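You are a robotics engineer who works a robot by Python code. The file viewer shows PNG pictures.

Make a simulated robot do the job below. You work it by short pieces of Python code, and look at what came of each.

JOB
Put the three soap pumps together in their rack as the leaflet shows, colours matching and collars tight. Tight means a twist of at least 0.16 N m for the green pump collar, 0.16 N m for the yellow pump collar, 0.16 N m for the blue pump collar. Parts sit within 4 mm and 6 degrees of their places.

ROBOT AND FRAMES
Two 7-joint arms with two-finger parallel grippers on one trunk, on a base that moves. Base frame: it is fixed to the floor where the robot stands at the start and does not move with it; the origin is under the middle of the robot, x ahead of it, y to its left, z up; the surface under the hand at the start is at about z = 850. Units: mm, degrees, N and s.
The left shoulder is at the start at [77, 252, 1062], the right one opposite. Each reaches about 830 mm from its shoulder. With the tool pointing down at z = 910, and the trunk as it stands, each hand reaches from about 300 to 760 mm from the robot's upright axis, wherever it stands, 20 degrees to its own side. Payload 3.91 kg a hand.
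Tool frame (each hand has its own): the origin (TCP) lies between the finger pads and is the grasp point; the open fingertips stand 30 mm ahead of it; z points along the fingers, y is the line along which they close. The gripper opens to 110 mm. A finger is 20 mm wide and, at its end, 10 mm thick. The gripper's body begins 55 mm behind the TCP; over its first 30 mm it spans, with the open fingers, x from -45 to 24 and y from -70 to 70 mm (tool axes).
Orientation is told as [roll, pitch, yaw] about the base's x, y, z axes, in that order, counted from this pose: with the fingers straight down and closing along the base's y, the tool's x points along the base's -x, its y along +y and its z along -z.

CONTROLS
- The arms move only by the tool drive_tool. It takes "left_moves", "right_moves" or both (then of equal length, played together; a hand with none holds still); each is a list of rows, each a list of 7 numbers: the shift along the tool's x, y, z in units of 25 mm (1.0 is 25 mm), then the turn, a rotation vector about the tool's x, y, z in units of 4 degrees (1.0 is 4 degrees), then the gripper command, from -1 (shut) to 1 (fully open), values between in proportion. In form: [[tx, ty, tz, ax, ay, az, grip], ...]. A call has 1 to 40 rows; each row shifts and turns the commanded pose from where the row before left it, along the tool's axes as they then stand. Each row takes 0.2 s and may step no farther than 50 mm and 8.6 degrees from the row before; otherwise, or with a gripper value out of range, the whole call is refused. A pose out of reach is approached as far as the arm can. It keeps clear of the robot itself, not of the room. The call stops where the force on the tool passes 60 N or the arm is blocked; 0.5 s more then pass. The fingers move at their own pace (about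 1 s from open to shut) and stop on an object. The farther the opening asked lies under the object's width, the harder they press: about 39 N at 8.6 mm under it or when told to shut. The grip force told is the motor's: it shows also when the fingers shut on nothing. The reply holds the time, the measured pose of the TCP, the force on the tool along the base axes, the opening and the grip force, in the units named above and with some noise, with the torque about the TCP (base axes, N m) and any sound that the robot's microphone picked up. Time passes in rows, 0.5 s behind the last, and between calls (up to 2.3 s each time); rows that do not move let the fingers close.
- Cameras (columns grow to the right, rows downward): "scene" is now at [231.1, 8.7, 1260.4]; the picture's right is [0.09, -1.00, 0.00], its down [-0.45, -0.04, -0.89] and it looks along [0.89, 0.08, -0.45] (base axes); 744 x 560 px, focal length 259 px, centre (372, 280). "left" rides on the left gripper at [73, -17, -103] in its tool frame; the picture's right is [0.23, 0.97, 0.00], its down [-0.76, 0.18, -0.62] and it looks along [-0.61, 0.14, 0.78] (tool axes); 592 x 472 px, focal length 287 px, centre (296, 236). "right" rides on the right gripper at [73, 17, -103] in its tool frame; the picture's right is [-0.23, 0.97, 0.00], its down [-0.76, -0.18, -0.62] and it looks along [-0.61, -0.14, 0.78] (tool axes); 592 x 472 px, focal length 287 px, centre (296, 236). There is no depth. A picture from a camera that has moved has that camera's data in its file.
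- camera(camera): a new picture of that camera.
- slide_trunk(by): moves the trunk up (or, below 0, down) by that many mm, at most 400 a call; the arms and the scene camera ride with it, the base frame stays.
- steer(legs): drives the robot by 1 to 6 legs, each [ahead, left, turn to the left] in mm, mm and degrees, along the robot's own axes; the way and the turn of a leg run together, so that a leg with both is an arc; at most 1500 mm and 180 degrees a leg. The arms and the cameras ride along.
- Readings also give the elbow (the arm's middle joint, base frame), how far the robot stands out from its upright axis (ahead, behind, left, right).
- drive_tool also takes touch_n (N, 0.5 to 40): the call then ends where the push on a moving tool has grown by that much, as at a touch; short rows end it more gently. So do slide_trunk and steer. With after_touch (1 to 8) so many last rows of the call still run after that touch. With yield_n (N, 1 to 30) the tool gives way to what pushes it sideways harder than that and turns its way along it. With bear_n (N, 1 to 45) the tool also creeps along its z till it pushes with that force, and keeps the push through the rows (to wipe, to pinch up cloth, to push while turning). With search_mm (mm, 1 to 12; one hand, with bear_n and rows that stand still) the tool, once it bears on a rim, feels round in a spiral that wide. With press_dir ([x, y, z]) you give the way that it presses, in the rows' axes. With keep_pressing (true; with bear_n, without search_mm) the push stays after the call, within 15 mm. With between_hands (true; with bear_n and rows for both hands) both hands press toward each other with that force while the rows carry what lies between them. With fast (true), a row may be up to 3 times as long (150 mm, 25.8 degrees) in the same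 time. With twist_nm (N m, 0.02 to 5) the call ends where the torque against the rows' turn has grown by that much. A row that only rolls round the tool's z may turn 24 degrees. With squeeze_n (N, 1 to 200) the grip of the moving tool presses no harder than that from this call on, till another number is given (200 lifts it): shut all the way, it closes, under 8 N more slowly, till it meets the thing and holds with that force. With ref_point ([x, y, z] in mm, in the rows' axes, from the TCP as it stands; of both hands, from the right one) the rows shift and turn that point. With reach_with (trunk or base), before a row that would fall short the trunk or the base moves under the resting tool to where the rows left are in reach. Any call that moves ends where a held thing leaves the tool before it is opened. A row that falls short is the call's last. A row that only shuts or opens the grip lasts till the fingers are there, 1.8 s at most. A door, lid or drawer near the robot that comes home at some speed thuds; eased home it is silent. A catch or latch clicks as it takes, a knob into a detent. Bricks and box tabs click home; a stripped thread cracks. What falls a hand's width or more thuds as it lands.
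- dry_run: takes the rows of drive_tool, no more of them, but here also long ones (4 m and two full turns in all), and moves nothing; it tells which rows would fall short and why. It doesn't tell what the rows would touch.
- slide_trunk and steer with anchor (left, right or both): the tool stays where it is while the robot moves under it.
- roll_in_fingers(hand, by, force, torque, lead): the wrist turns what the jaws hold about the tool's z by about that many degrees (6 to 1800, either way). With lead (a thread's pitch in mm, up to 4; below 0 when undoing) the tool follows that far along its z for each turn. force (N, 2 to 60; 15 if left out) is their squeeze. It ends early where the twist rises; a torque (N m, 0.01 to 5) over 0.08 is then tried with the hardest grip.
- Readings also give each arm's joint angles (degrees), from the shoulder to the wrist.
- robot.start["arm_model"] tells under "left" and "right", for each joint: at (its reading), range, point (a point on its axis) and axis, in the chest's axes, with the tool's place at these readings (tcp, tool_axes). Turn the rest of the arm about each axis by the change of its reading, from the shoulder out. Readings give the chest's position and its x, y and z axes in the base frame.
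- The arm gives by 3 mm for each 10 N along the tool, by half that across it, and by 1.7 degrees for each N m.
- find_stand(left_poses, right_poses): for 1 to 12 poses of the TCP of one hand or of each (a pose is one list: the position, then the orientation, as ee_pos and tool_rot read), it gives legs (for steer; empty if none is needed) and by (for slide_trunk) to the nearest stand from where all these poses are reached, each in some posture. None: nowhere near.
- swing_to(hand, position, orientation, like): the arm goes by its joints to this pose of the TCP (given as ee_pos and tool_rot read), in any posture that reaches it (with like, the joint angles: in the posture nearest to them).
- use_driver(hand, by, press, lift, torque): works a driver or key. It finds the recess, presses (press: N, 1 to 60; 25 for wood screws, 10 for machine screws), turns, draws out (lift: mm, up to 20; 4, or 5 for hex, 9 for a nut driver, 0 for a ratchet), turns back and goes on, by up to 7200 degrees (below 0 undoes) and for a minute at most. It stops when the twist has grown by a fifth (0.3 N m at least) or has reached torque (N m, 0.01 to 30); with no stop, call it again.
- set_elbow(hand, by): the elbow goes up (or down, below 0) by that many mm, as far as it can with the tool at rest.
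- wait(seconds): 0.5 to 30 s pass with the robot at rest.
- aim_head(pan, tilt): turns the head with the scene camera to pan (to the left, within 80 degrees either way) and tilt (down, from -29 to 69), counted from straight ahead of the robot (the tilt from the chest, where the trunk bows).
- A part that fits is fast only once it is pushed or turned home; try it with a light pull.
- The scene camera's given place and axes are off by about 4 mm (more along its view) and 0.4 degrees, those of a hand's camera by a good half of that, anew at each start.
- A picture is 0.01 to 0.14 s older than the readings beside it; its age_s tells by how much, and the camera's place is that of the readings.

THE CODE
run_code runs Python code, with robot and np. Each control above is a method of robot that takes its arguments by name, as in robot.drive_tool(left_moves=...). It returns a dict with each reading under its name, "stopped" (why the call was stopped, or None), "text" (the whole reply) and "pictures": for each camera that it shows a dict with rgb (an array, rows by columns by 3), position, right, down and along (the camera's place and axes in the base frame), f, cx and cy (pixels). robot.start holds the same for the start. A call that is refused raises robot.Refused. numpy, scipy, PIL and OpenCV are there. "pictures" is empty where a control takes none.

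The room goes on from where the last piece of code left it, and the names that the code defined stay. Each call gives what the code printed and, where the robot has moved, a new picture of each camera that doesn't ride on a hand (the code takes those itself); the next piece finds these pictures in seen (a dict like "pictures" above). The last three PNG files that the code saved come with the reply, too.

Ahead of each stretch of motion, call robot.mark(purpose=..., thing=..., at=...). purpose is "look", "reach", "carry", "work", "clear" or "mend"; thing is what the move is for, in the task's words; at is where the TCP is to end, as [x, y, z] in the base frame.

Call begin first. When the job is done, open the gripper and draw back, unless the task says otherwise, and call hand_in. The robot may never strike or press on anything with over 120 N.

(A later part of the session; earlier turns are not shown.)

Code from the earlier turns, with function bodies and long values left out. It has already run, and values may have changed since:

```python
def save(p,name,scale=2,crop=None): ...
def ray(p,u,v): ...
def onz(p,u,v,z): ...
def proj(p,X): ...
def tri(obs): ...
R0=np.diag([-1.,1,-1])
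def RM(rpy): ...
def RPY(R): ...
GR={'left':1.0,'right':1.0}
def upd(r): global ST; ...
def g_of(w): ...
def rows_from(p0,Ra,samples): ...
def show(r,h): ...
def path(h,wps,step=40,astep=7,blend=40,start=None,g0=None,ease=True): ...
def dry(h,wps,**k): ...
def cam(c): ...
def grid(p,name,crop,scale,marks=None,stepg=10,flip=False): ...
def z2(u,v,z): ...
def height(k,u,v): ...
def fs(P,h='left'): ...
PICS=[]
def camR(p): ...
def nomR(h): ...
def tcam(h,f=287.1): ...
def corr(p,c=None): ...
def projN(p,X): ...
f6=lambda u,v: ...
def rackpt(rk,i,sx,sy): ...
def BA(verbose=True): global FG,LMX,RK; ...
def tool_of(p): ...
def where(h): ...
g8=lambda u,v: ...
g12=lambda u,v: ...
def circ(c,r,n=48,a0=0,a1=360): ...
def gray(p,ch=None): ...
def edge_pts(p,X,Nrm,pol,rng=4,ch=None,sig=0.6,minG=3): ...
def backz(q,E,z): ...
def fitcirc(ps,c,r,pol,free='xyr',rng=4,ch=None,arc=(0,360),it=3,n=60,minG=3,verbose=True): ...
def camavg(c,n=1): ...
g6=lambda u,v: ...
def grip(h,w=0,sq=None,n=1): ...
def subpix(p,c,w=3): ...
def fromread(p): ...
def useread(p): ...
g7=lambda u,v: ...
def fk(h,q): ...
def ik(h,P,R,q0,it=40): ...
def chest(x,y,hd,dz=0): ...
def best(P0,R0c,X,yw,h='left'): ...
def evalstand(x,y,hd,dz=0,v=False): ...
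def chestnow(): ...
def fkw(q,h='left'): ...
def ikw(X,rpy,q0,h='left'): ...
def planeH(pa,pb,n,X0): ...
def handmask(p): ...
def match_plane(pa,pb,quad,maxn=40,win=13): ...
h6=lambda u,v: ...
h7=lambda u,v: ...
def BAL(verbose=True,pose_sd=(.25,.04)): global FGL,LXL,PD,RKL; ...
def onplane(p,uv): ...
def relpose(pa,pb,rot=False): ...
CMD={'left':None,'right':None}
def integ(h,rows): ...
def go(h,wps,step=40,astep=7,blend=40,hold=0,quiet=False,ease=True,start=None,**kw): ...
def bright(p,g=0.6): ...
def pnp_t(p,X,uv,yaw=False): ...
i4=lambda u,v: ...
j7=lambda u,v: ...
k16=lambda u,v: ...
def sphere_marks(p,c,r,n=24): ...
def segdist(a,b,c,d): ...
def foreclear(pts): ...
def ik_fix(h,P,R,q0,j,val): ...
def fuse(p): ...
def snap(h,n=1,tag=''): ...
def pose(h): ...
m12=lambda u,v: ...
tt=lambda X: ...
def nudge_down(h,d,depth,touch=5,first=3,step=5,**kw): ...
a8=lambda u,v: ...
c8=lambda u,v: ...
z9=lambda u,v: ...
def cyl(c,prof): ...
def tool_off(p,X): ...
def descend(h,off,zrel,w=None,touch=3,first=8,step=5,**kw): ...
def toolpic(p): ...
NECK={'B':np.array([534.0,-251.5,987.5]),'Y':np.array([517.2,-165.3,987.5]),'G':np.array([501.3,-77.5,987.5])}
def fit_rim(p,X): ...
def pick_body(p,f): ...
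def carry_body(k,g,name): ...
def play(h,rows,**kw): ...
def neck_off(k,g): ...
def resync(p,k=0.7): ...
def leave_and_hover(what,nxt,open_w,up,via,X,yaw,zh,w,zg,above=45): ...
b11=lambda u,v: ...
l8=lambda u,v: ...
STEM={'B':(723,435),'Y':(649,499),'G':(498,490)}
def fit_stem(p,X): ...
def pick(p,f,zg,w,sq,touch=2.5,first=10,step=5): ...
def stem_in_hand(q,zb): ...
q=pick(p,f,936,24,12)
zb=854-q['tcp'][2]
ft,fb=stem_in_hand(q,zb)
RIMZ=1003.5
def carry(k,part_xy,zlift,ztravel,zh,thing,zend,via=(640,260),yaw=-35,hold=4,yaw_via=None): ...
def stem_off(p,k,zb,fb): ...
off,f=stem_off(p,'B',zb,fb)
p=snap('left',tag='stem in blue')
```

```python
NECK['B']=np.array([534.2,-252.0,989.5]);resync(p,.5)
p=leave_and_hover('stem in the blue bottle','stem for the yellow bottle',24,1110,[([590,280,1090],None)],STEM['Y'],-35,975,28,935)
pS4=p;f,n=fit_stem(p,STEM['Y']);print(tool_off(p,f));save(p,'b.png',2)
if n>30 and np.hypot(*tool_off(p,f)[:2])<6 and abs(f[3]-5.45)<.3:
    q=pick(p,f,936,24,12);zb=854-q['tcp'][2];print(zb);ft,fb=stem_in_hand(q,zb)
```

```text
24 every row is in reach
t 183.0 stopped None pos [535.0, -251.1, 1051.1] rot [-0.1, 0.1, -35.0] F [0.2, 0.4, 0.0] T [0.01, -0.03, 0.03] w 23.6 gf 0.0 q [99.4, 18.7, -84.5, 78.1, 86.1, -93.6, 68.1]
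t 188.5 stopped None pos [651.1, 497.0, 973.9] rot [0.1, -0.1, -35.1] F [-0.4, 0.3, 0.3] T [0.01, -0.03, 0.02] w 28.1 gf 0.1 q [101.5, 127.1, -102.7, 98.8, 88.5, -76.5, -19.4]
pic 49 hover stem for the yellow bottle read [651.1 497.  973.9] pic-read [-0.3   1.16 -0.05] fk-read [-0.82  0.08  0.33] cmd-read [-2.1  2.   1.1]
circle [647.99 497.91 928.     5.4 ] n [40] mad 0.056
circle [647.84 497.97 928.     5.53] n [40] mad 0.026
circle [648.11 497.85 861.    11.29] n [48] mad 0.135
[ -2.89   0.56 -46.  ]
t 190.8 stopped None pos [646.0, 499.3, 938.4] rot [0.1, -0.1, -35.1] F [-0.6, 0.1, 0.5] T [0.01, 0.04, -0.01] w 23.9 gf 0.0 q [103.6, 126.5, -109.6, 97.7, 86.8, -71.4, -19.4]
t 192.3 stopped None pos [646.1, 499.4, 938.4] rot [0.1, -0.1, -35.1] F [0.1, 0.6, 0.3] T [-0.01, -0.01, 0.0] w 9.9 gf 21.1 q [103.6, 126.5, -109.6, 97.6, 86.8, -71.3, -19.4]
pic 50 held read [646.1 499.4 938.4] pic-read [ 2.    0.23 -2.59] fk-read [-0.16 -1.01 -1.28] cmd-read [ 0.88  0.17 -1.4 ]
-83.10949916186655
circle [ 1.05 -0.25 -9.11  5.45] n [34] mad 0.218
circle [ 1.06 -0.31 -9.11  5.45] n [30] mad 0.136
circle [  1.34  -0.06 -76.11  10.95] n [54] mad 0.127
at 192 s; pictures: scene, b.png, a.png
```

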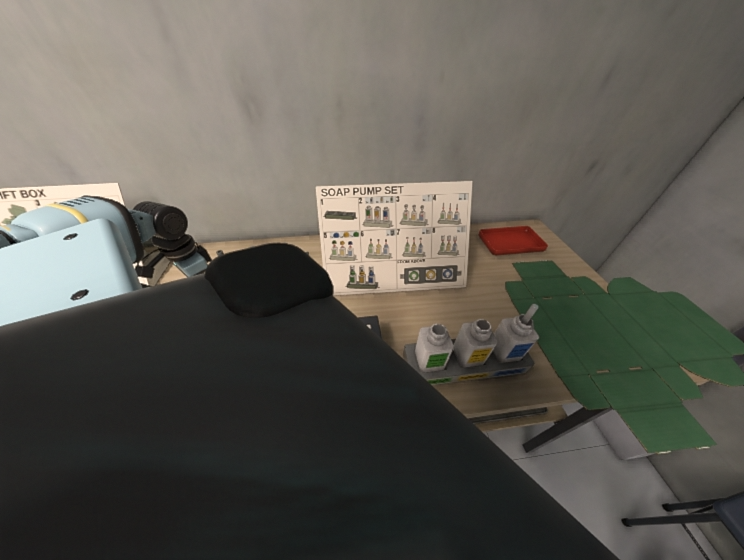

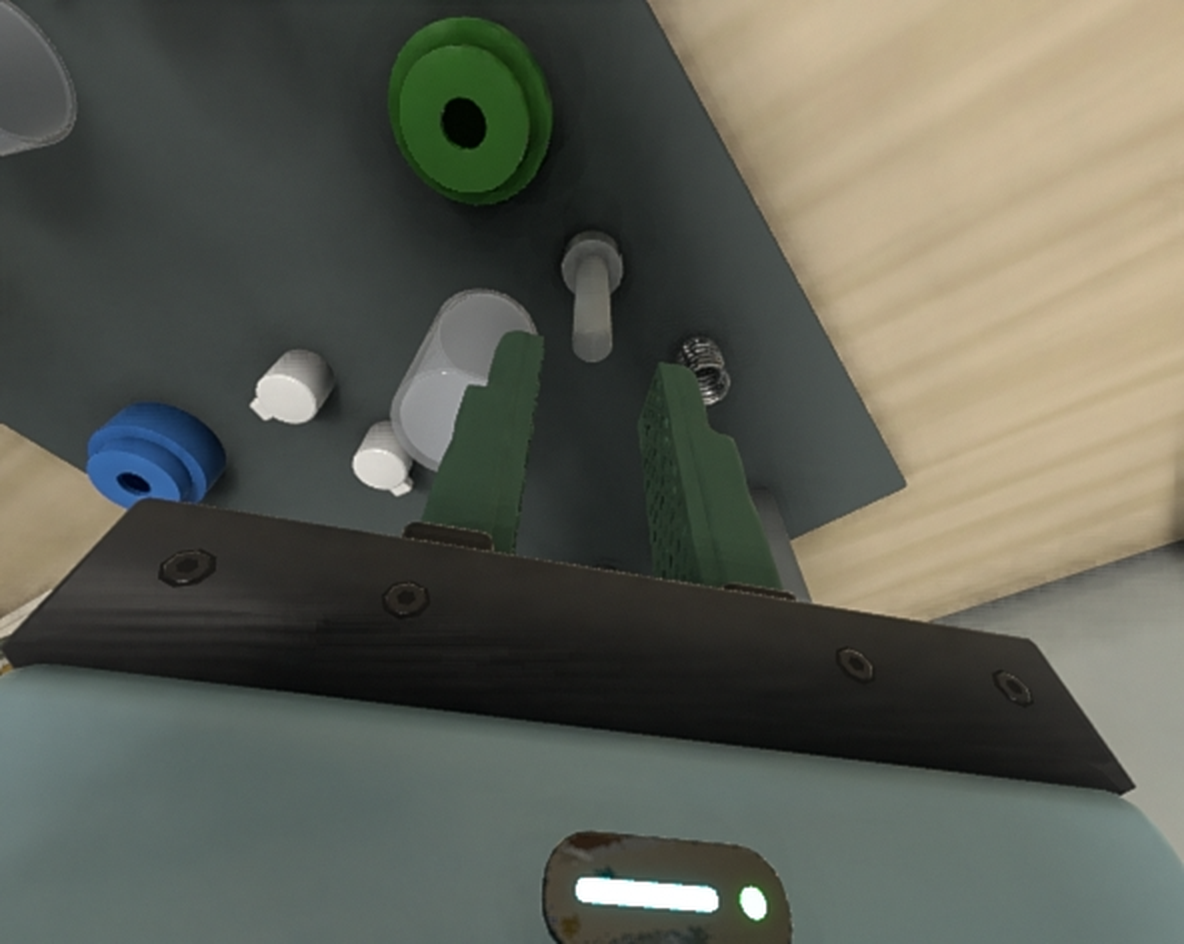

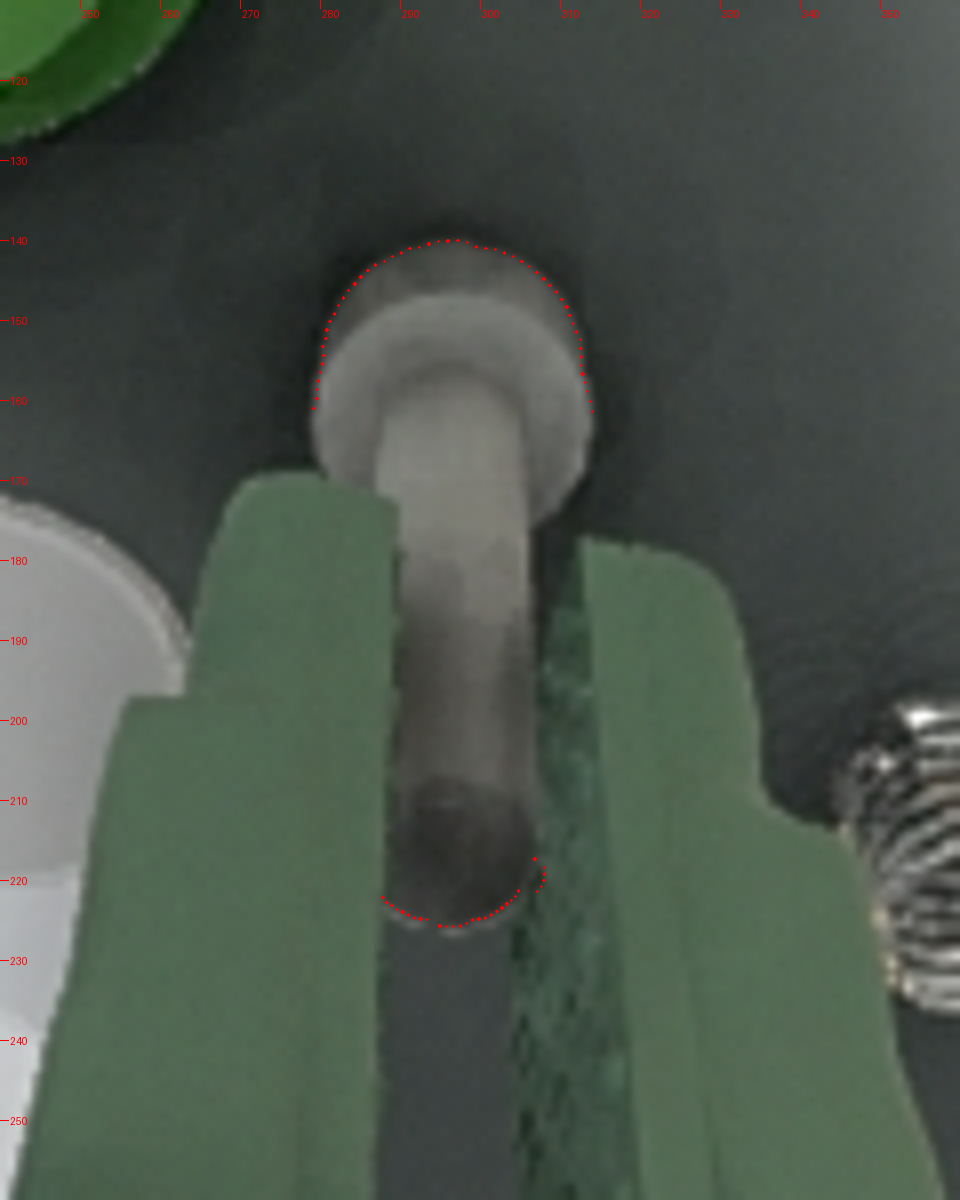

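```python
def place_stem(k,name,zb,fb,via=(600,260)):
    p=carry(k,fb,1030,1140,1093,'stem for the %s bottle'%name,1050,via=via)
    if p is None: return
    off,f=stem_off(p,k,zb,fb)
    if np.hypot(*off[:2])>6: return
    lag=CMD['left'][0]-p['tcp'];off[:2]-=0.35*np.clip(lag[:2],-3,3)
    r=descend('left',off,56,touch=2.5,first=4,step=4)
    q=snap('left',tag='stem in '+k);grid(bright(q,.8),'b.png',(220,90,380,260),5);print(q['tcp'],'piston bottom',q['tcp'][2]+zb)
    NECK[k][:2]=f[:2];resync(q,.5)
    return q
zb=-82.5;fb[2]=zb+7;fb[0]=1.1
q=place_stem('Y','yellow',zb,fb)
```

```text
25 every row is in reach
t 198.2 stopped None pos [514.2, -166.8, 1092.0] rot [0.1, -0.1, -35.1] F [-0.3, -0.8, 0.9] T [0.04, -0.01, 0.02] w 9.8 gf 20.6 q [100.9, 31.9, -80.2, 101.4, 90.1, -98.9, 78.3]
pic 51 stem for the yellow bottle hover read [ 514.2 -166.8 1092. ] pic-read [-0.09 -0.03  0.22] fk-read [0.75 0.98 1.09] cmd-read [0.64 2.48 1.  ]
circle [ 516.9  -165.38 1003.5    12.  ] n [60] mad 0.051
circle [ 516.91 -165.38 1003.5    12.  ] n [55] mad 0.04
circle [ 517.44 -165.44  992.5    18.4 ] n [43] mad 0.191
circle [  0.94  -0.23 -75.5   10.95] n [54] mad 0.14
off [  1.72   1.87 -13.44] lag [0.42 2.17 0.56]
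t 201.5 stopped stopped in row 14 (left hand): the force on the tool changed by as much as was asked; the commanded pose now lies on the row's line, as far along as the tool got pos [516.7, -163.7, 1052.3] rot [0.1, -0.2, -35.1] F [-0.2, -0.1, -0.8] T [-0.03, 0.01, -0.01] w 9.8 gf 20.5 q [97.8, 32.8, -83.0, 102.3, 86.8, -95.1, 77.9]
pic 52 stem in Y read [ 516.7 -163.7 1052.3] pic-read [-0.36  0.38 -0.24] fk-read [-0.71  0.73  1.33] cmd-read [-0.29  0.5   0.36]
[ 516.35 -163.33 1052.66] piston bottom 970.163757185861
at 201 s; pictures: scene, a.png, b.png
```

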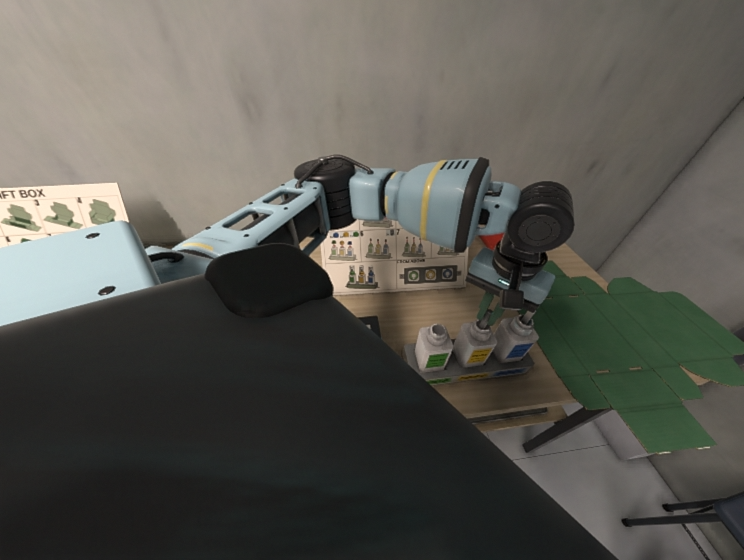

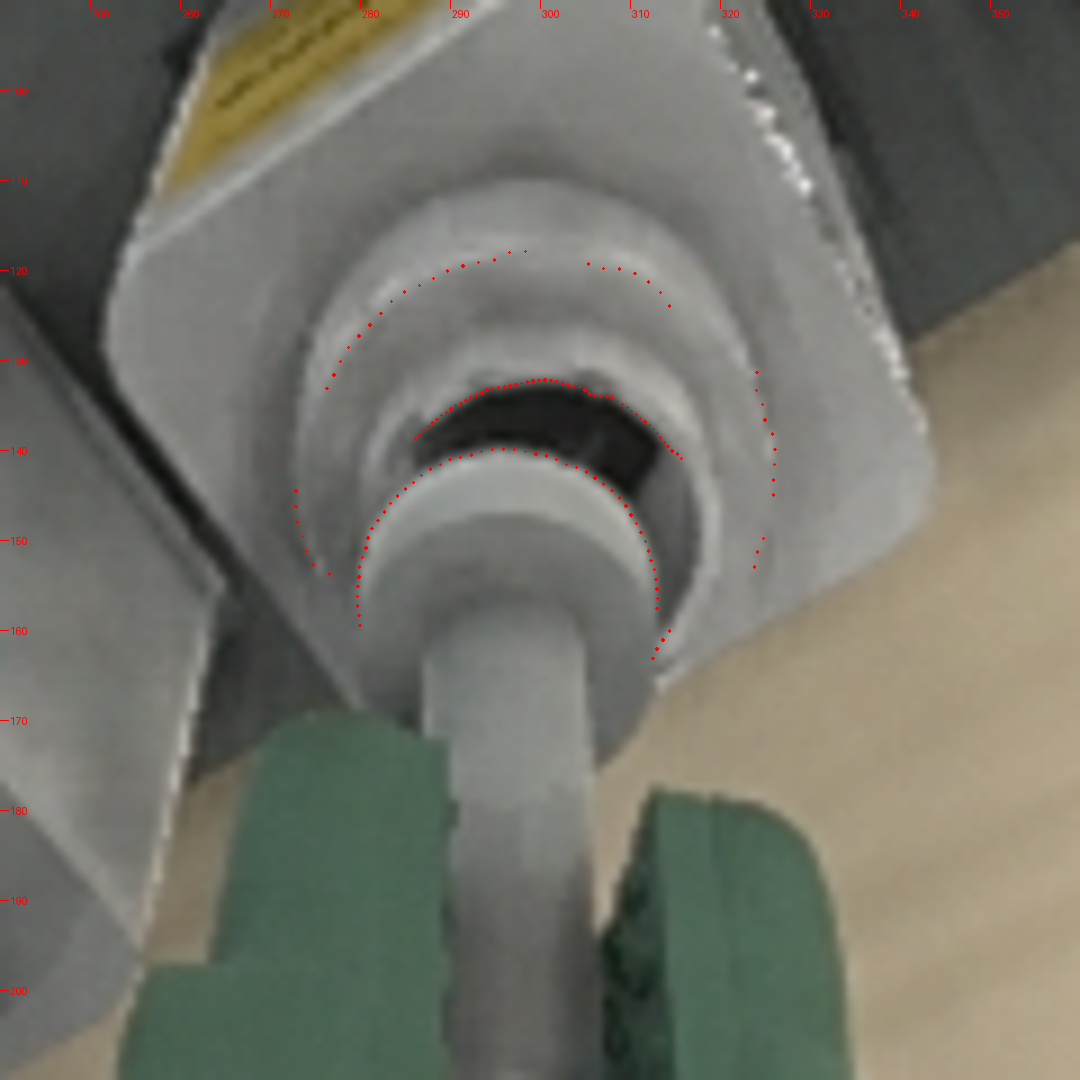

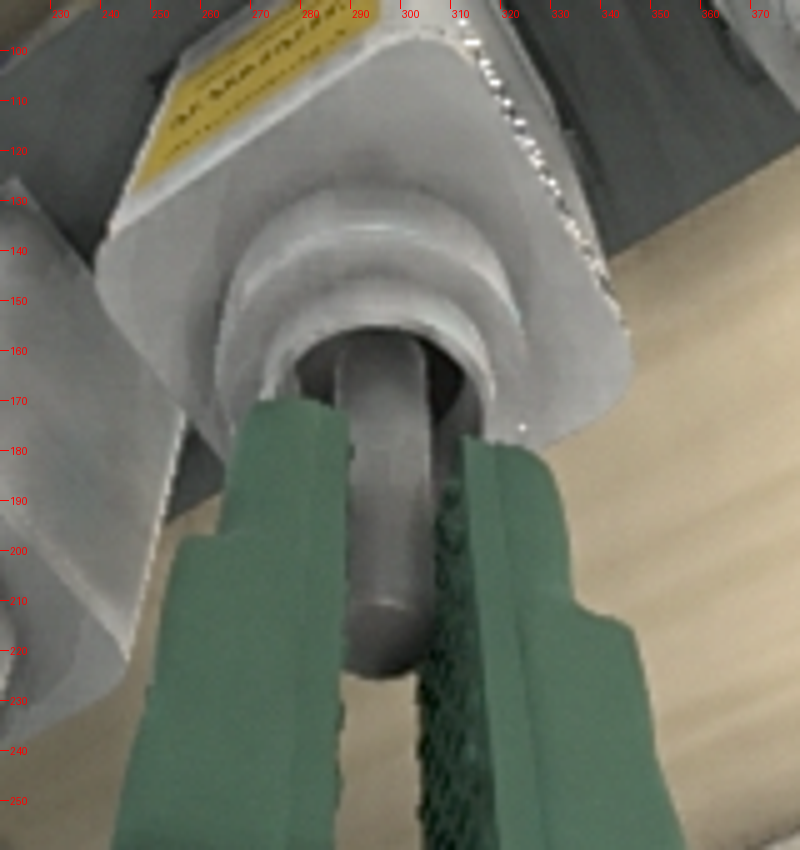

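```python
p=leave_and_hover('stem in the yellow bottle','stem for the green bottle',24,1110,[([590,280,1075],None)],STEM['G'],-35,975,28,935)
if p is not None:
    pS5=p;f,n=fit_stem(p,STEM['G']);print(tool_off(p,f));save(p,'b.png',2)
    if n>30 and np.hypot(*tool_off(p,f)[:2])<6 and abs(f[3]-5.45)<.3:
        dry('left',[([f[0],f[1],936],None)])
```

```text
22 left hand would fall short: row 19, 20 (row 19: joint 2 at its end (1 is at the shoulder); short by 34.0 mm and 0.0 degrees; another posture of the arm reaches the last pose; with reach_with the robot looks for a place from which the rows are in reach)
at 201 s; pictures: scene
```

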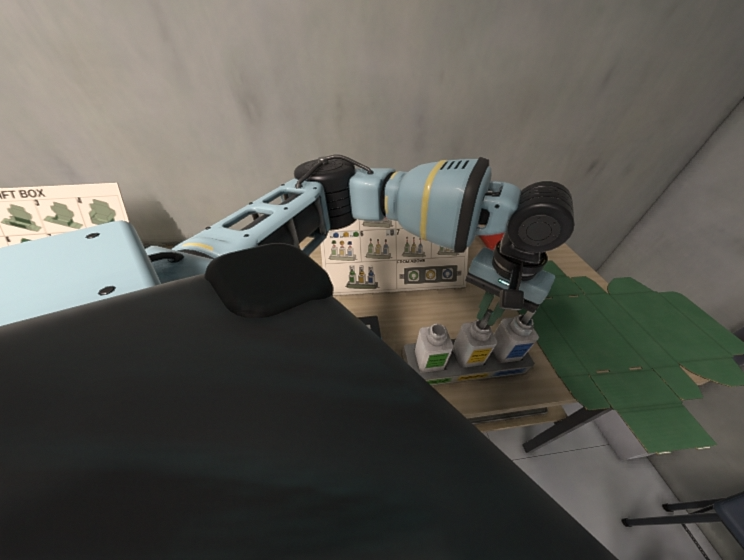

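```python
a,R_=CMD['left'];X=STEM['G']
for via in ([([600,280,1060],None),([560,430,990],None),([X[0],X[1],975],None),([X[0],X[1],965],None)],
            [([600,280,1030],None),([570,400,975],None),([X[0],X[1],970],None)],
            [([600,280,1030],None),([560,490,975],None),([X[0],X[1],970],None)]):
    for st in (40,25):
        dry('left',[([a[0],a[1],1110],None)]+via+[([X[0],X[1],936],None)],step=st,start=CMD['left'])
```

```text
22 every row is in reach
34 every row is in reach
22 every row is in reach
34 every row is in reach
23 every row is in reach
35 every row is in reach
at 201 s; pictures: scene
```

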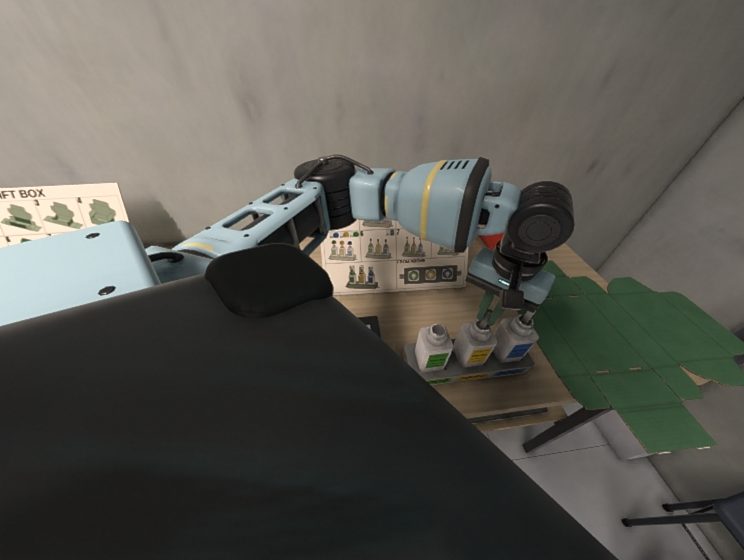

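```python
p=leave_and_hover('stem in the yellow bottle','stem for the green bottle',24,1110,[([600,280,1060],None),([560,430,995],None)],STEM['G'],-35,972,28,935,above=12)
if p is not None:
    pS5=p;f,n=fit_stem(p,STEM['G']);print(tool_off(p,f));save(p,'b.png',2)
    if n>30 and np.hypot(*tool_off(p,f)[:2])<6 and abs(f[3]-5.45)<.3:
        q=pick(p,f,936,24,12,first=8);zb=854-q['tcp'][2];print(zb);ft,fb=stem_in_hand(q,zb)
```

```text
21 every row is in reach
t 202.0 stopped None pos [516.6, -163.6, 1052.2] rot [0.1, -0.2, -35.1] F [0.0, -0.6, 0.2] T [0.01, -0.04, -0.01] w 24.0 gf 0.1 q [97.8, 32.9, -83.0, 102.3, 86.7, -95.1, 77.9]
t 207.2 stopped None pos [496.3, 488.5, 972.7] rot [-0.1, -0.2, -35.1] F [-0.2, 0.4, -0.1] T [0.01, -0.01, 0.03] w 27.8 gf 0.1 q [68.6, 145.7, -106.0, 125.7, 95.5, -45.3, -17.8]
pic 53 hover stem for the green bottle read [496.3 488.5 972.7] pic-read [ 0.18 -1.89  0.18] fk-read [0.1  0.38 0.82] cmd-read [ 1.7  1.5 -0.7]
circle [498.87 490.23 928.     5.4 ] n [40] mad 0.043
circle [498.76 490.26 928.     5.48] n [40] mad 0.043
circle [498.81 490.29 861.    10.93] n [48] mad 0.186
[  2.37   2.26 -45.03]
t 209.4 stopped None pos [500.4, 491.8, 937.2] rot [-0.1, -0.2, -35.1] F [0.5, -1.2, 0.1] T [-0.02, 0.0, 0.01] w 23.6 gf 0.3 q [63.2, 138.2, -110.8, 122.2, 94.6, -34.9, -15.5]
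t 210.8 stopped None pos [500.3, 492.0, 937.3] rot [0.2, 0.2, -35.0] F [0.7, -0.2, 0.0] T [-0.02, 0.0, 0.03] w 9.8 gf 19.0 q [62.8, 138.0, -110.6, 122.4, 93.8, -34.8, -14.3]
pic 54 held read [500.3 492.  937.3] pic-read [ 1.25  1.   -1.27] fk-read [ 1.03  1.38 -1.48] cmd-read [-0.07  0.15 -2.33]
-82.38352440463223
circle [-0.07 -0.55 -8.38  5.45] n [34] mad 0.074
circle [-0.08 -0.53 -8.38  5.45] n [29] mad 0.072
circle [ -0.55  -0.14 -75.38  10.95] n [51] mad 0.173
at 211 s; pictures: scene, b.png, a.png
```

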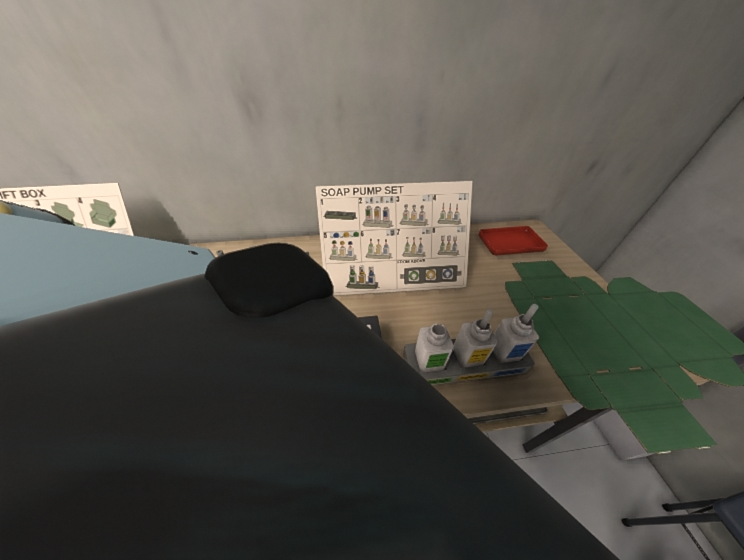

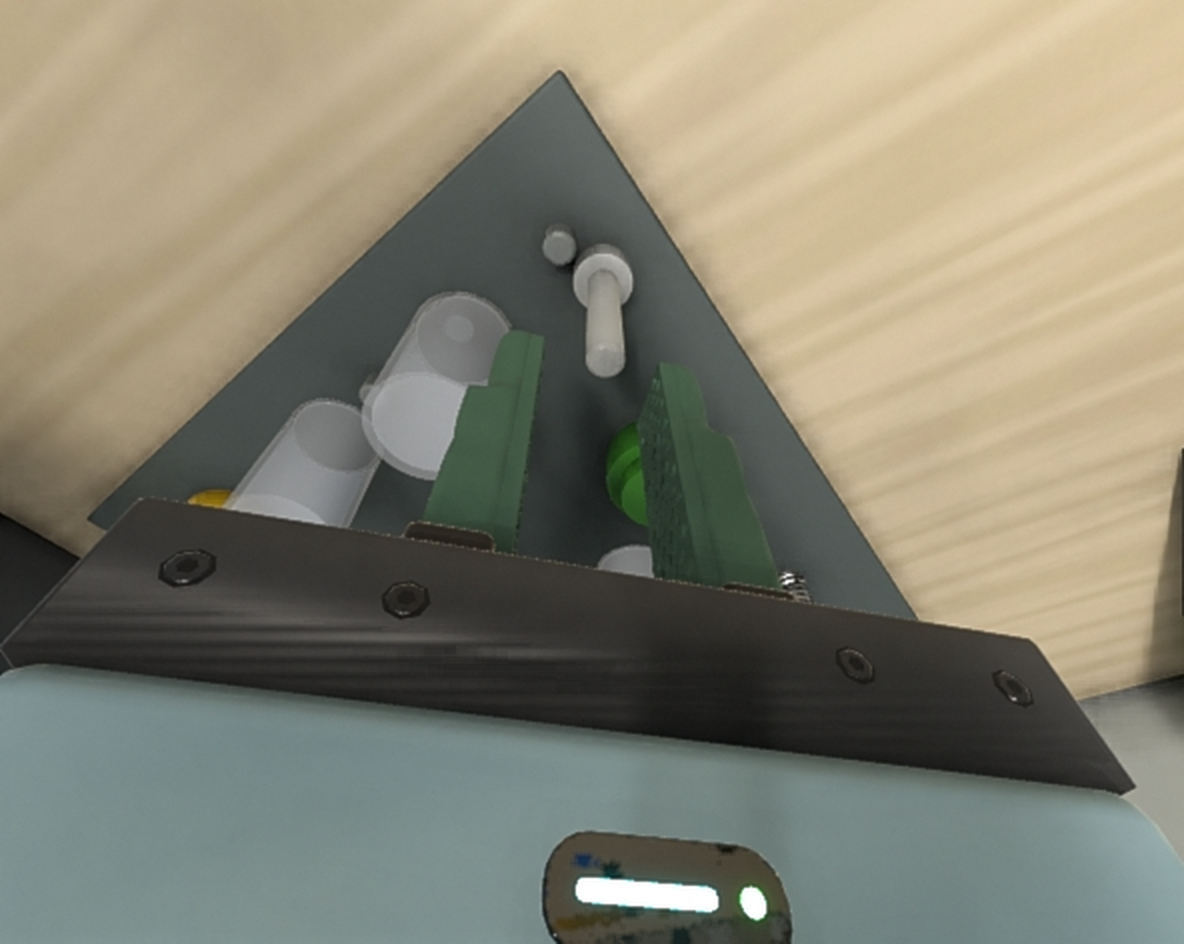

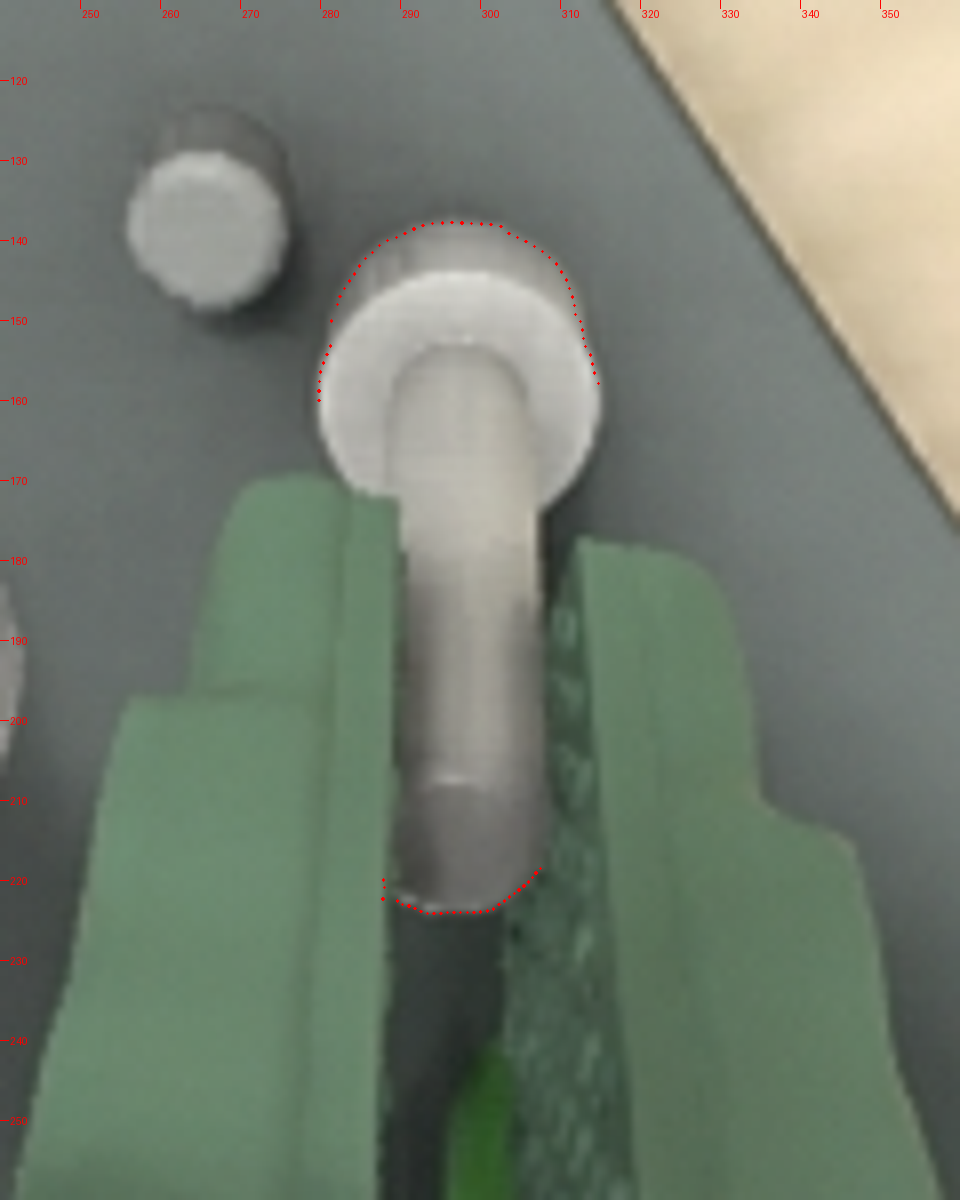

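```python
print(CMD['left'][0], RPY(CMD['left'][1]), GR, zb, fb)
```

```text
[500.23 492.15 934.97] [  0.   0. -35.] {'left': -1.0, 'right': 0.3090909090909091} -82.38352440463223 [ -0.55  -0.14 -75.38  10.95]
at 211 s; pictures: none, as the robot has not moved
```

```python
k='G';a,R_=CMD['left'];Rg=RM([0,0,-35]);N=NECK[k]-Rg@R0@[fb[0],fb[1],0]
wps=[([a[0],a[1],975],None),([548,470,1030],None),([600,290,1120],None),([N[0],N[1],1140],Rg),([N[0],N[1],1093],None)]
d=dry('left',wps,step=36,astep=7.5,blend=30,start=CMD['left'])
if 'every row' in d['text']:
    robot.mark(purpose='carry',thing='stem for the green bottle',at=[float(N[0]),float(N[1]),1050.])
    r=go('left',wps,step=36,astep=7.5,blend=30,start=CMD['left'],hold=4)
    p=snap('left',tag='stem G hover')
    off,f=stem_off(p,k,zb,fb)
```

```text
23 every row is in reach
t 216.3 stopped None pos [498.9, -77.6, 1091.1] rot [0.2, 0.2, -35.0] F [0.7, -0.5, -1.0] T [0.03, 0.0, 0.01] w 9.8 gf 18.7 q [-39.8, 141.8, 53.7, 120.4, 110.6, -67.5, 77.8]
pic 55 stem G hover read [ 498.9  -77.6 1091.1] pic-read [-0.48 -1.89 -0.53] fk-read [-0.11 -0.38  0.16] cmd-read [1.23 0.4  1.9 ]
circle [ 499.42  -76.49 1003.5    12.  ] n [60] mad 0.037
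circle [ 499.42  -76.49 1003.5    12.  ] n [60] mad 0.037
circle [498.27 -76.25 992.5   18.4 ] n [48] mad 0.118
circle [ -0.84  -0.21 -75.38  10.95] n [55] mad 0.07
off [  1.57   1.22 -12.09] lag [1.43 1.16 2.02]
at 216 s; pictures: scene, a.png
```

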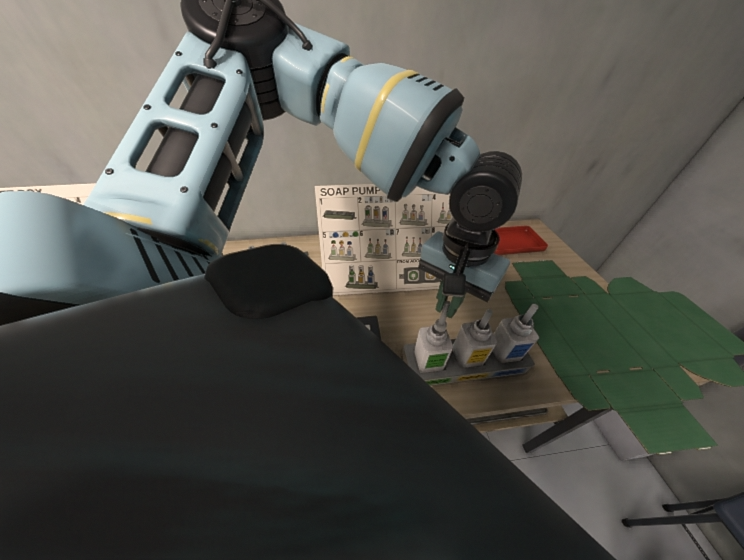

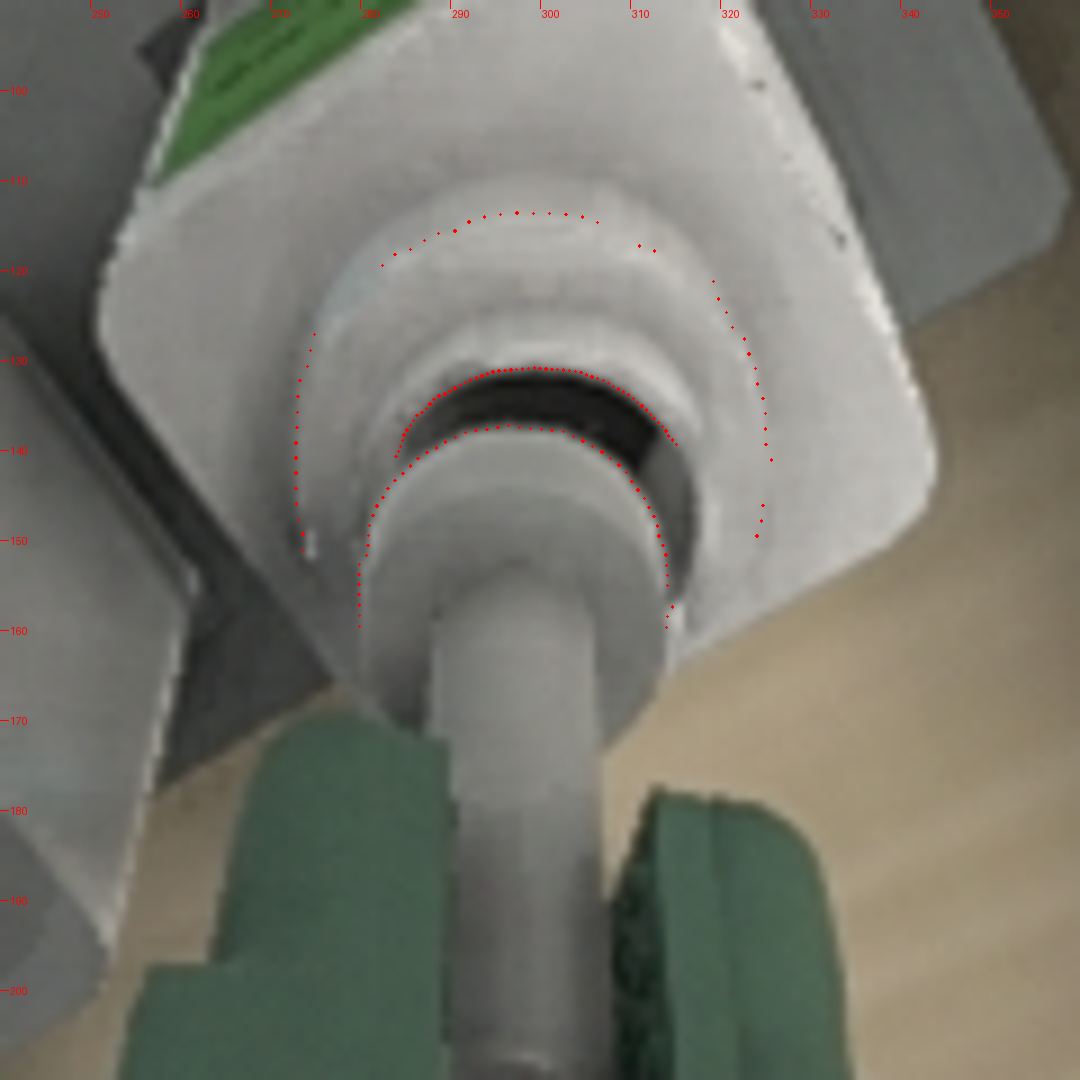

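```python
lag=CMD['left'][0]-p['tcp'];off[:2]-=0.35*np.clip(lag[:2],-3,3)
r=descend('left',off,56,touch=2.5,first=4,step=4)
q=snap('left',tag='stem in '+k);grid(bright(q,.8),'b.png',(220,90,380,260),5);print(q['tcp'],'piston bottom',q['tcp'][2]+zb)
NECK[k][:2]=f[:2];resync(q,.5)
```

```text
t 219.7 stopped stopped in row 14 (left hand): the force on the tool changed by as much as was asked; the commanded pose now lies on the row's line, as far along as the tool got pos [501.3, -76.0, 1051.3] rot [0.2, 0.2, -35.0] F [0.4, 0.9, 0.5] T [-0.02, -0.02, 0.0] w 9.8 gf 19.3 q [-44.5, 142.2, 51.3, 120.8, 105.0, -63.6, 79.8]
pic 56 stem in G read [ 501.3  -76.  1051.3] pic-read [ 1.05 -1.01 -0.88] fk-read [0.49 0.97 0.01] cmd-read [-0.1  -0.39 -0.29]
[ 501.81  -76.01 1051.01] piston bottom 968.6239780568776
at 220 s; pictures: scene, b.png
```

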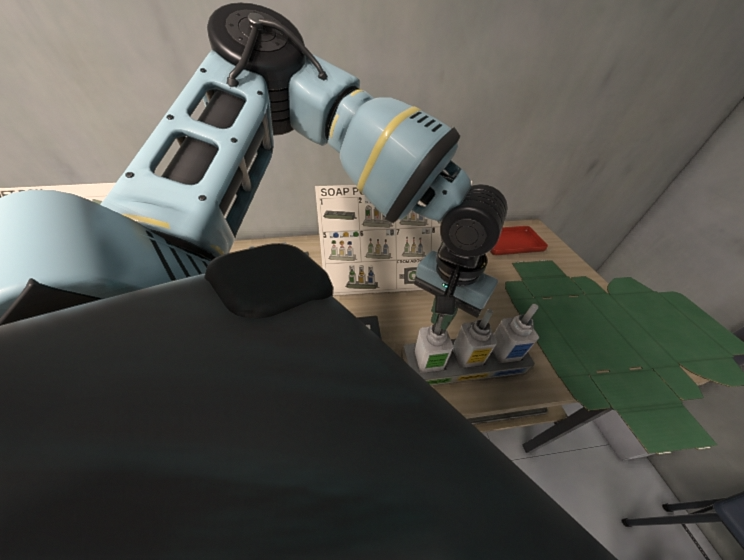

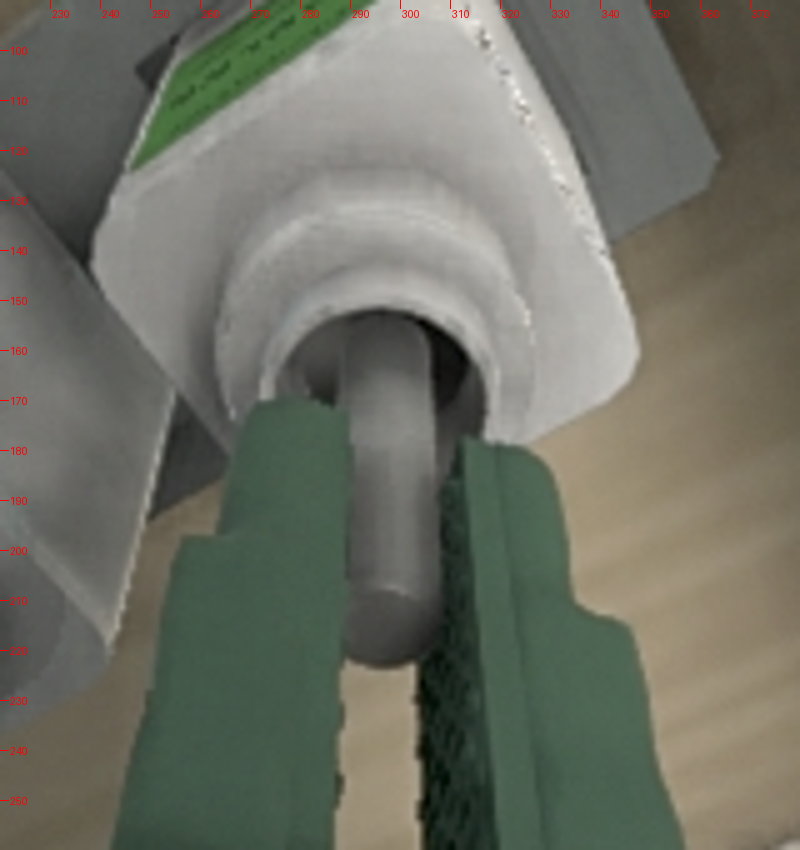

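```python
for i,pp in enumerate(PICS):
    if pp.get('h')=='left': print(i,pp.get('tag'),np.round(pp['tcp'],0) if 'tcp' in pp else None)
COL={'B':np.array([653.8,283.1,888.5]),'Y':np.array([547,265,888.5]),'G':np.array([586,481,888.5])}
def views(X,maxd=400):
    out=[]
    for i,pp in enumerate(PICS):
        if pp.get('h')!='left': continue
        q=corr(pp);d=np.array(X)-q['position']
        if d@q['along']<20: continue
        u,v=proj(q,X)
        if 20<u<572 and 20<v<452 and np.linalg.norm(d)<maxd: out.append((round(np.linalg.norm(d)),i,round(u),round(v)))
    return sorted(out)
for k_ in COL: print(k_,views(COL[k_]))
```

```text
2 start None
12 stand start None
13 over blue bottle None
14 hover blue bottle None
15 blue held None
16 blue over pocket None
17 blue in pocket None
18 blue in pocket None
19 behind leaflet [ 894.  335. 1128.]
20 before leaflet top [ 919.  -79. 1195.]
22 over green bottle [1016.  -72. 1086.]
23 hover green bottle [1013.  -72. 1020.]
24 green held [1013.  -72.  976.]
25 back at stand [ 831.  159. 1276.]
26 green over pocket [ 499.  -79. 1022.]
27 green in pocket [501. -74. 982.]
28 hover body3 [ 841.  347. 1040.]
29 at body3 [ 837.  348. 1015.]
30 body3 held [ 837.  348. 1015.]
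31 body3 lifted [ 839.  346. 1105.]
32 tube over blue neck [ 532. -252. 1149.]
33 cup over blue neck [ 535. -253. 1054.]
34 body in blue [ 533. -252. 1024.]
35 hover pump body for the yellow bottle [ 815.  435. 1039.]
36 settle [ 815.  435. 1039.]
37 settle [ 815.  435. 1039.]
38 body held [ 813.  439. 1016.]
39 cup over neck Y [ 516. -167. 1054.]
40 body in yellow [ 516. -164. 1025.]
41 hover pump body for the green bottle [ 792.  529. 1041.]
42 body held [ 787.  531. 1015.]
43 cup over neck G [ 501.  -79. 1055.]
44 body in green [ 498.  -76. 1023.]
45 hover stem for the blue bottle [724. 434. 976.]
46 held [722. 435. 936.]
47 stem for the blue bottle hover [ 531. -252. 1092.]
48 stem in blue [ 535. -251. 1051.]
49 hover stem for the yellow bottle [651. 497. 974.]
50 held [647. 499. 937.]
51 stem for the yellow bottle hover [ 514. -166. 1092.]
52 stem in Y [ 516. -163. 1053.]
53 hover stem for the green bottle [496. 488. 973.]
54 held [501. 493. 936.]
55 stem G hover [ 499.  -78. 1091.]
56 stem in G [ 502.  -76. 1051.]
B [(258, 45, 42, 134), (295, 50, 35, 280), (313, 49, 63, 244), (356, 54, 163, 369), (373, 53, 182, 337)]
Y [(316, 54, 64, 314), (333, 53, 99, 282)]
G [(156, 50, 212, 76), (191, 49, 226, 54), (217, 54, 324, 278), (246, 53, 329, 248)]
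at 220 s; pictures: none, as the robot has not moved
```

```python
grid(bright(PICS[50],.8),'a.png',(150,20,290,140),8)
grid(bright(PICS[54],.8),'b.png',(0,200,400,472),3,stepg=20)
grid(bright(PICS[49],.8),'c.png',(0,0,592,472),2,stepg=20)
```

```text
at 220 s; pictures: a.png, b.png, c.png
```

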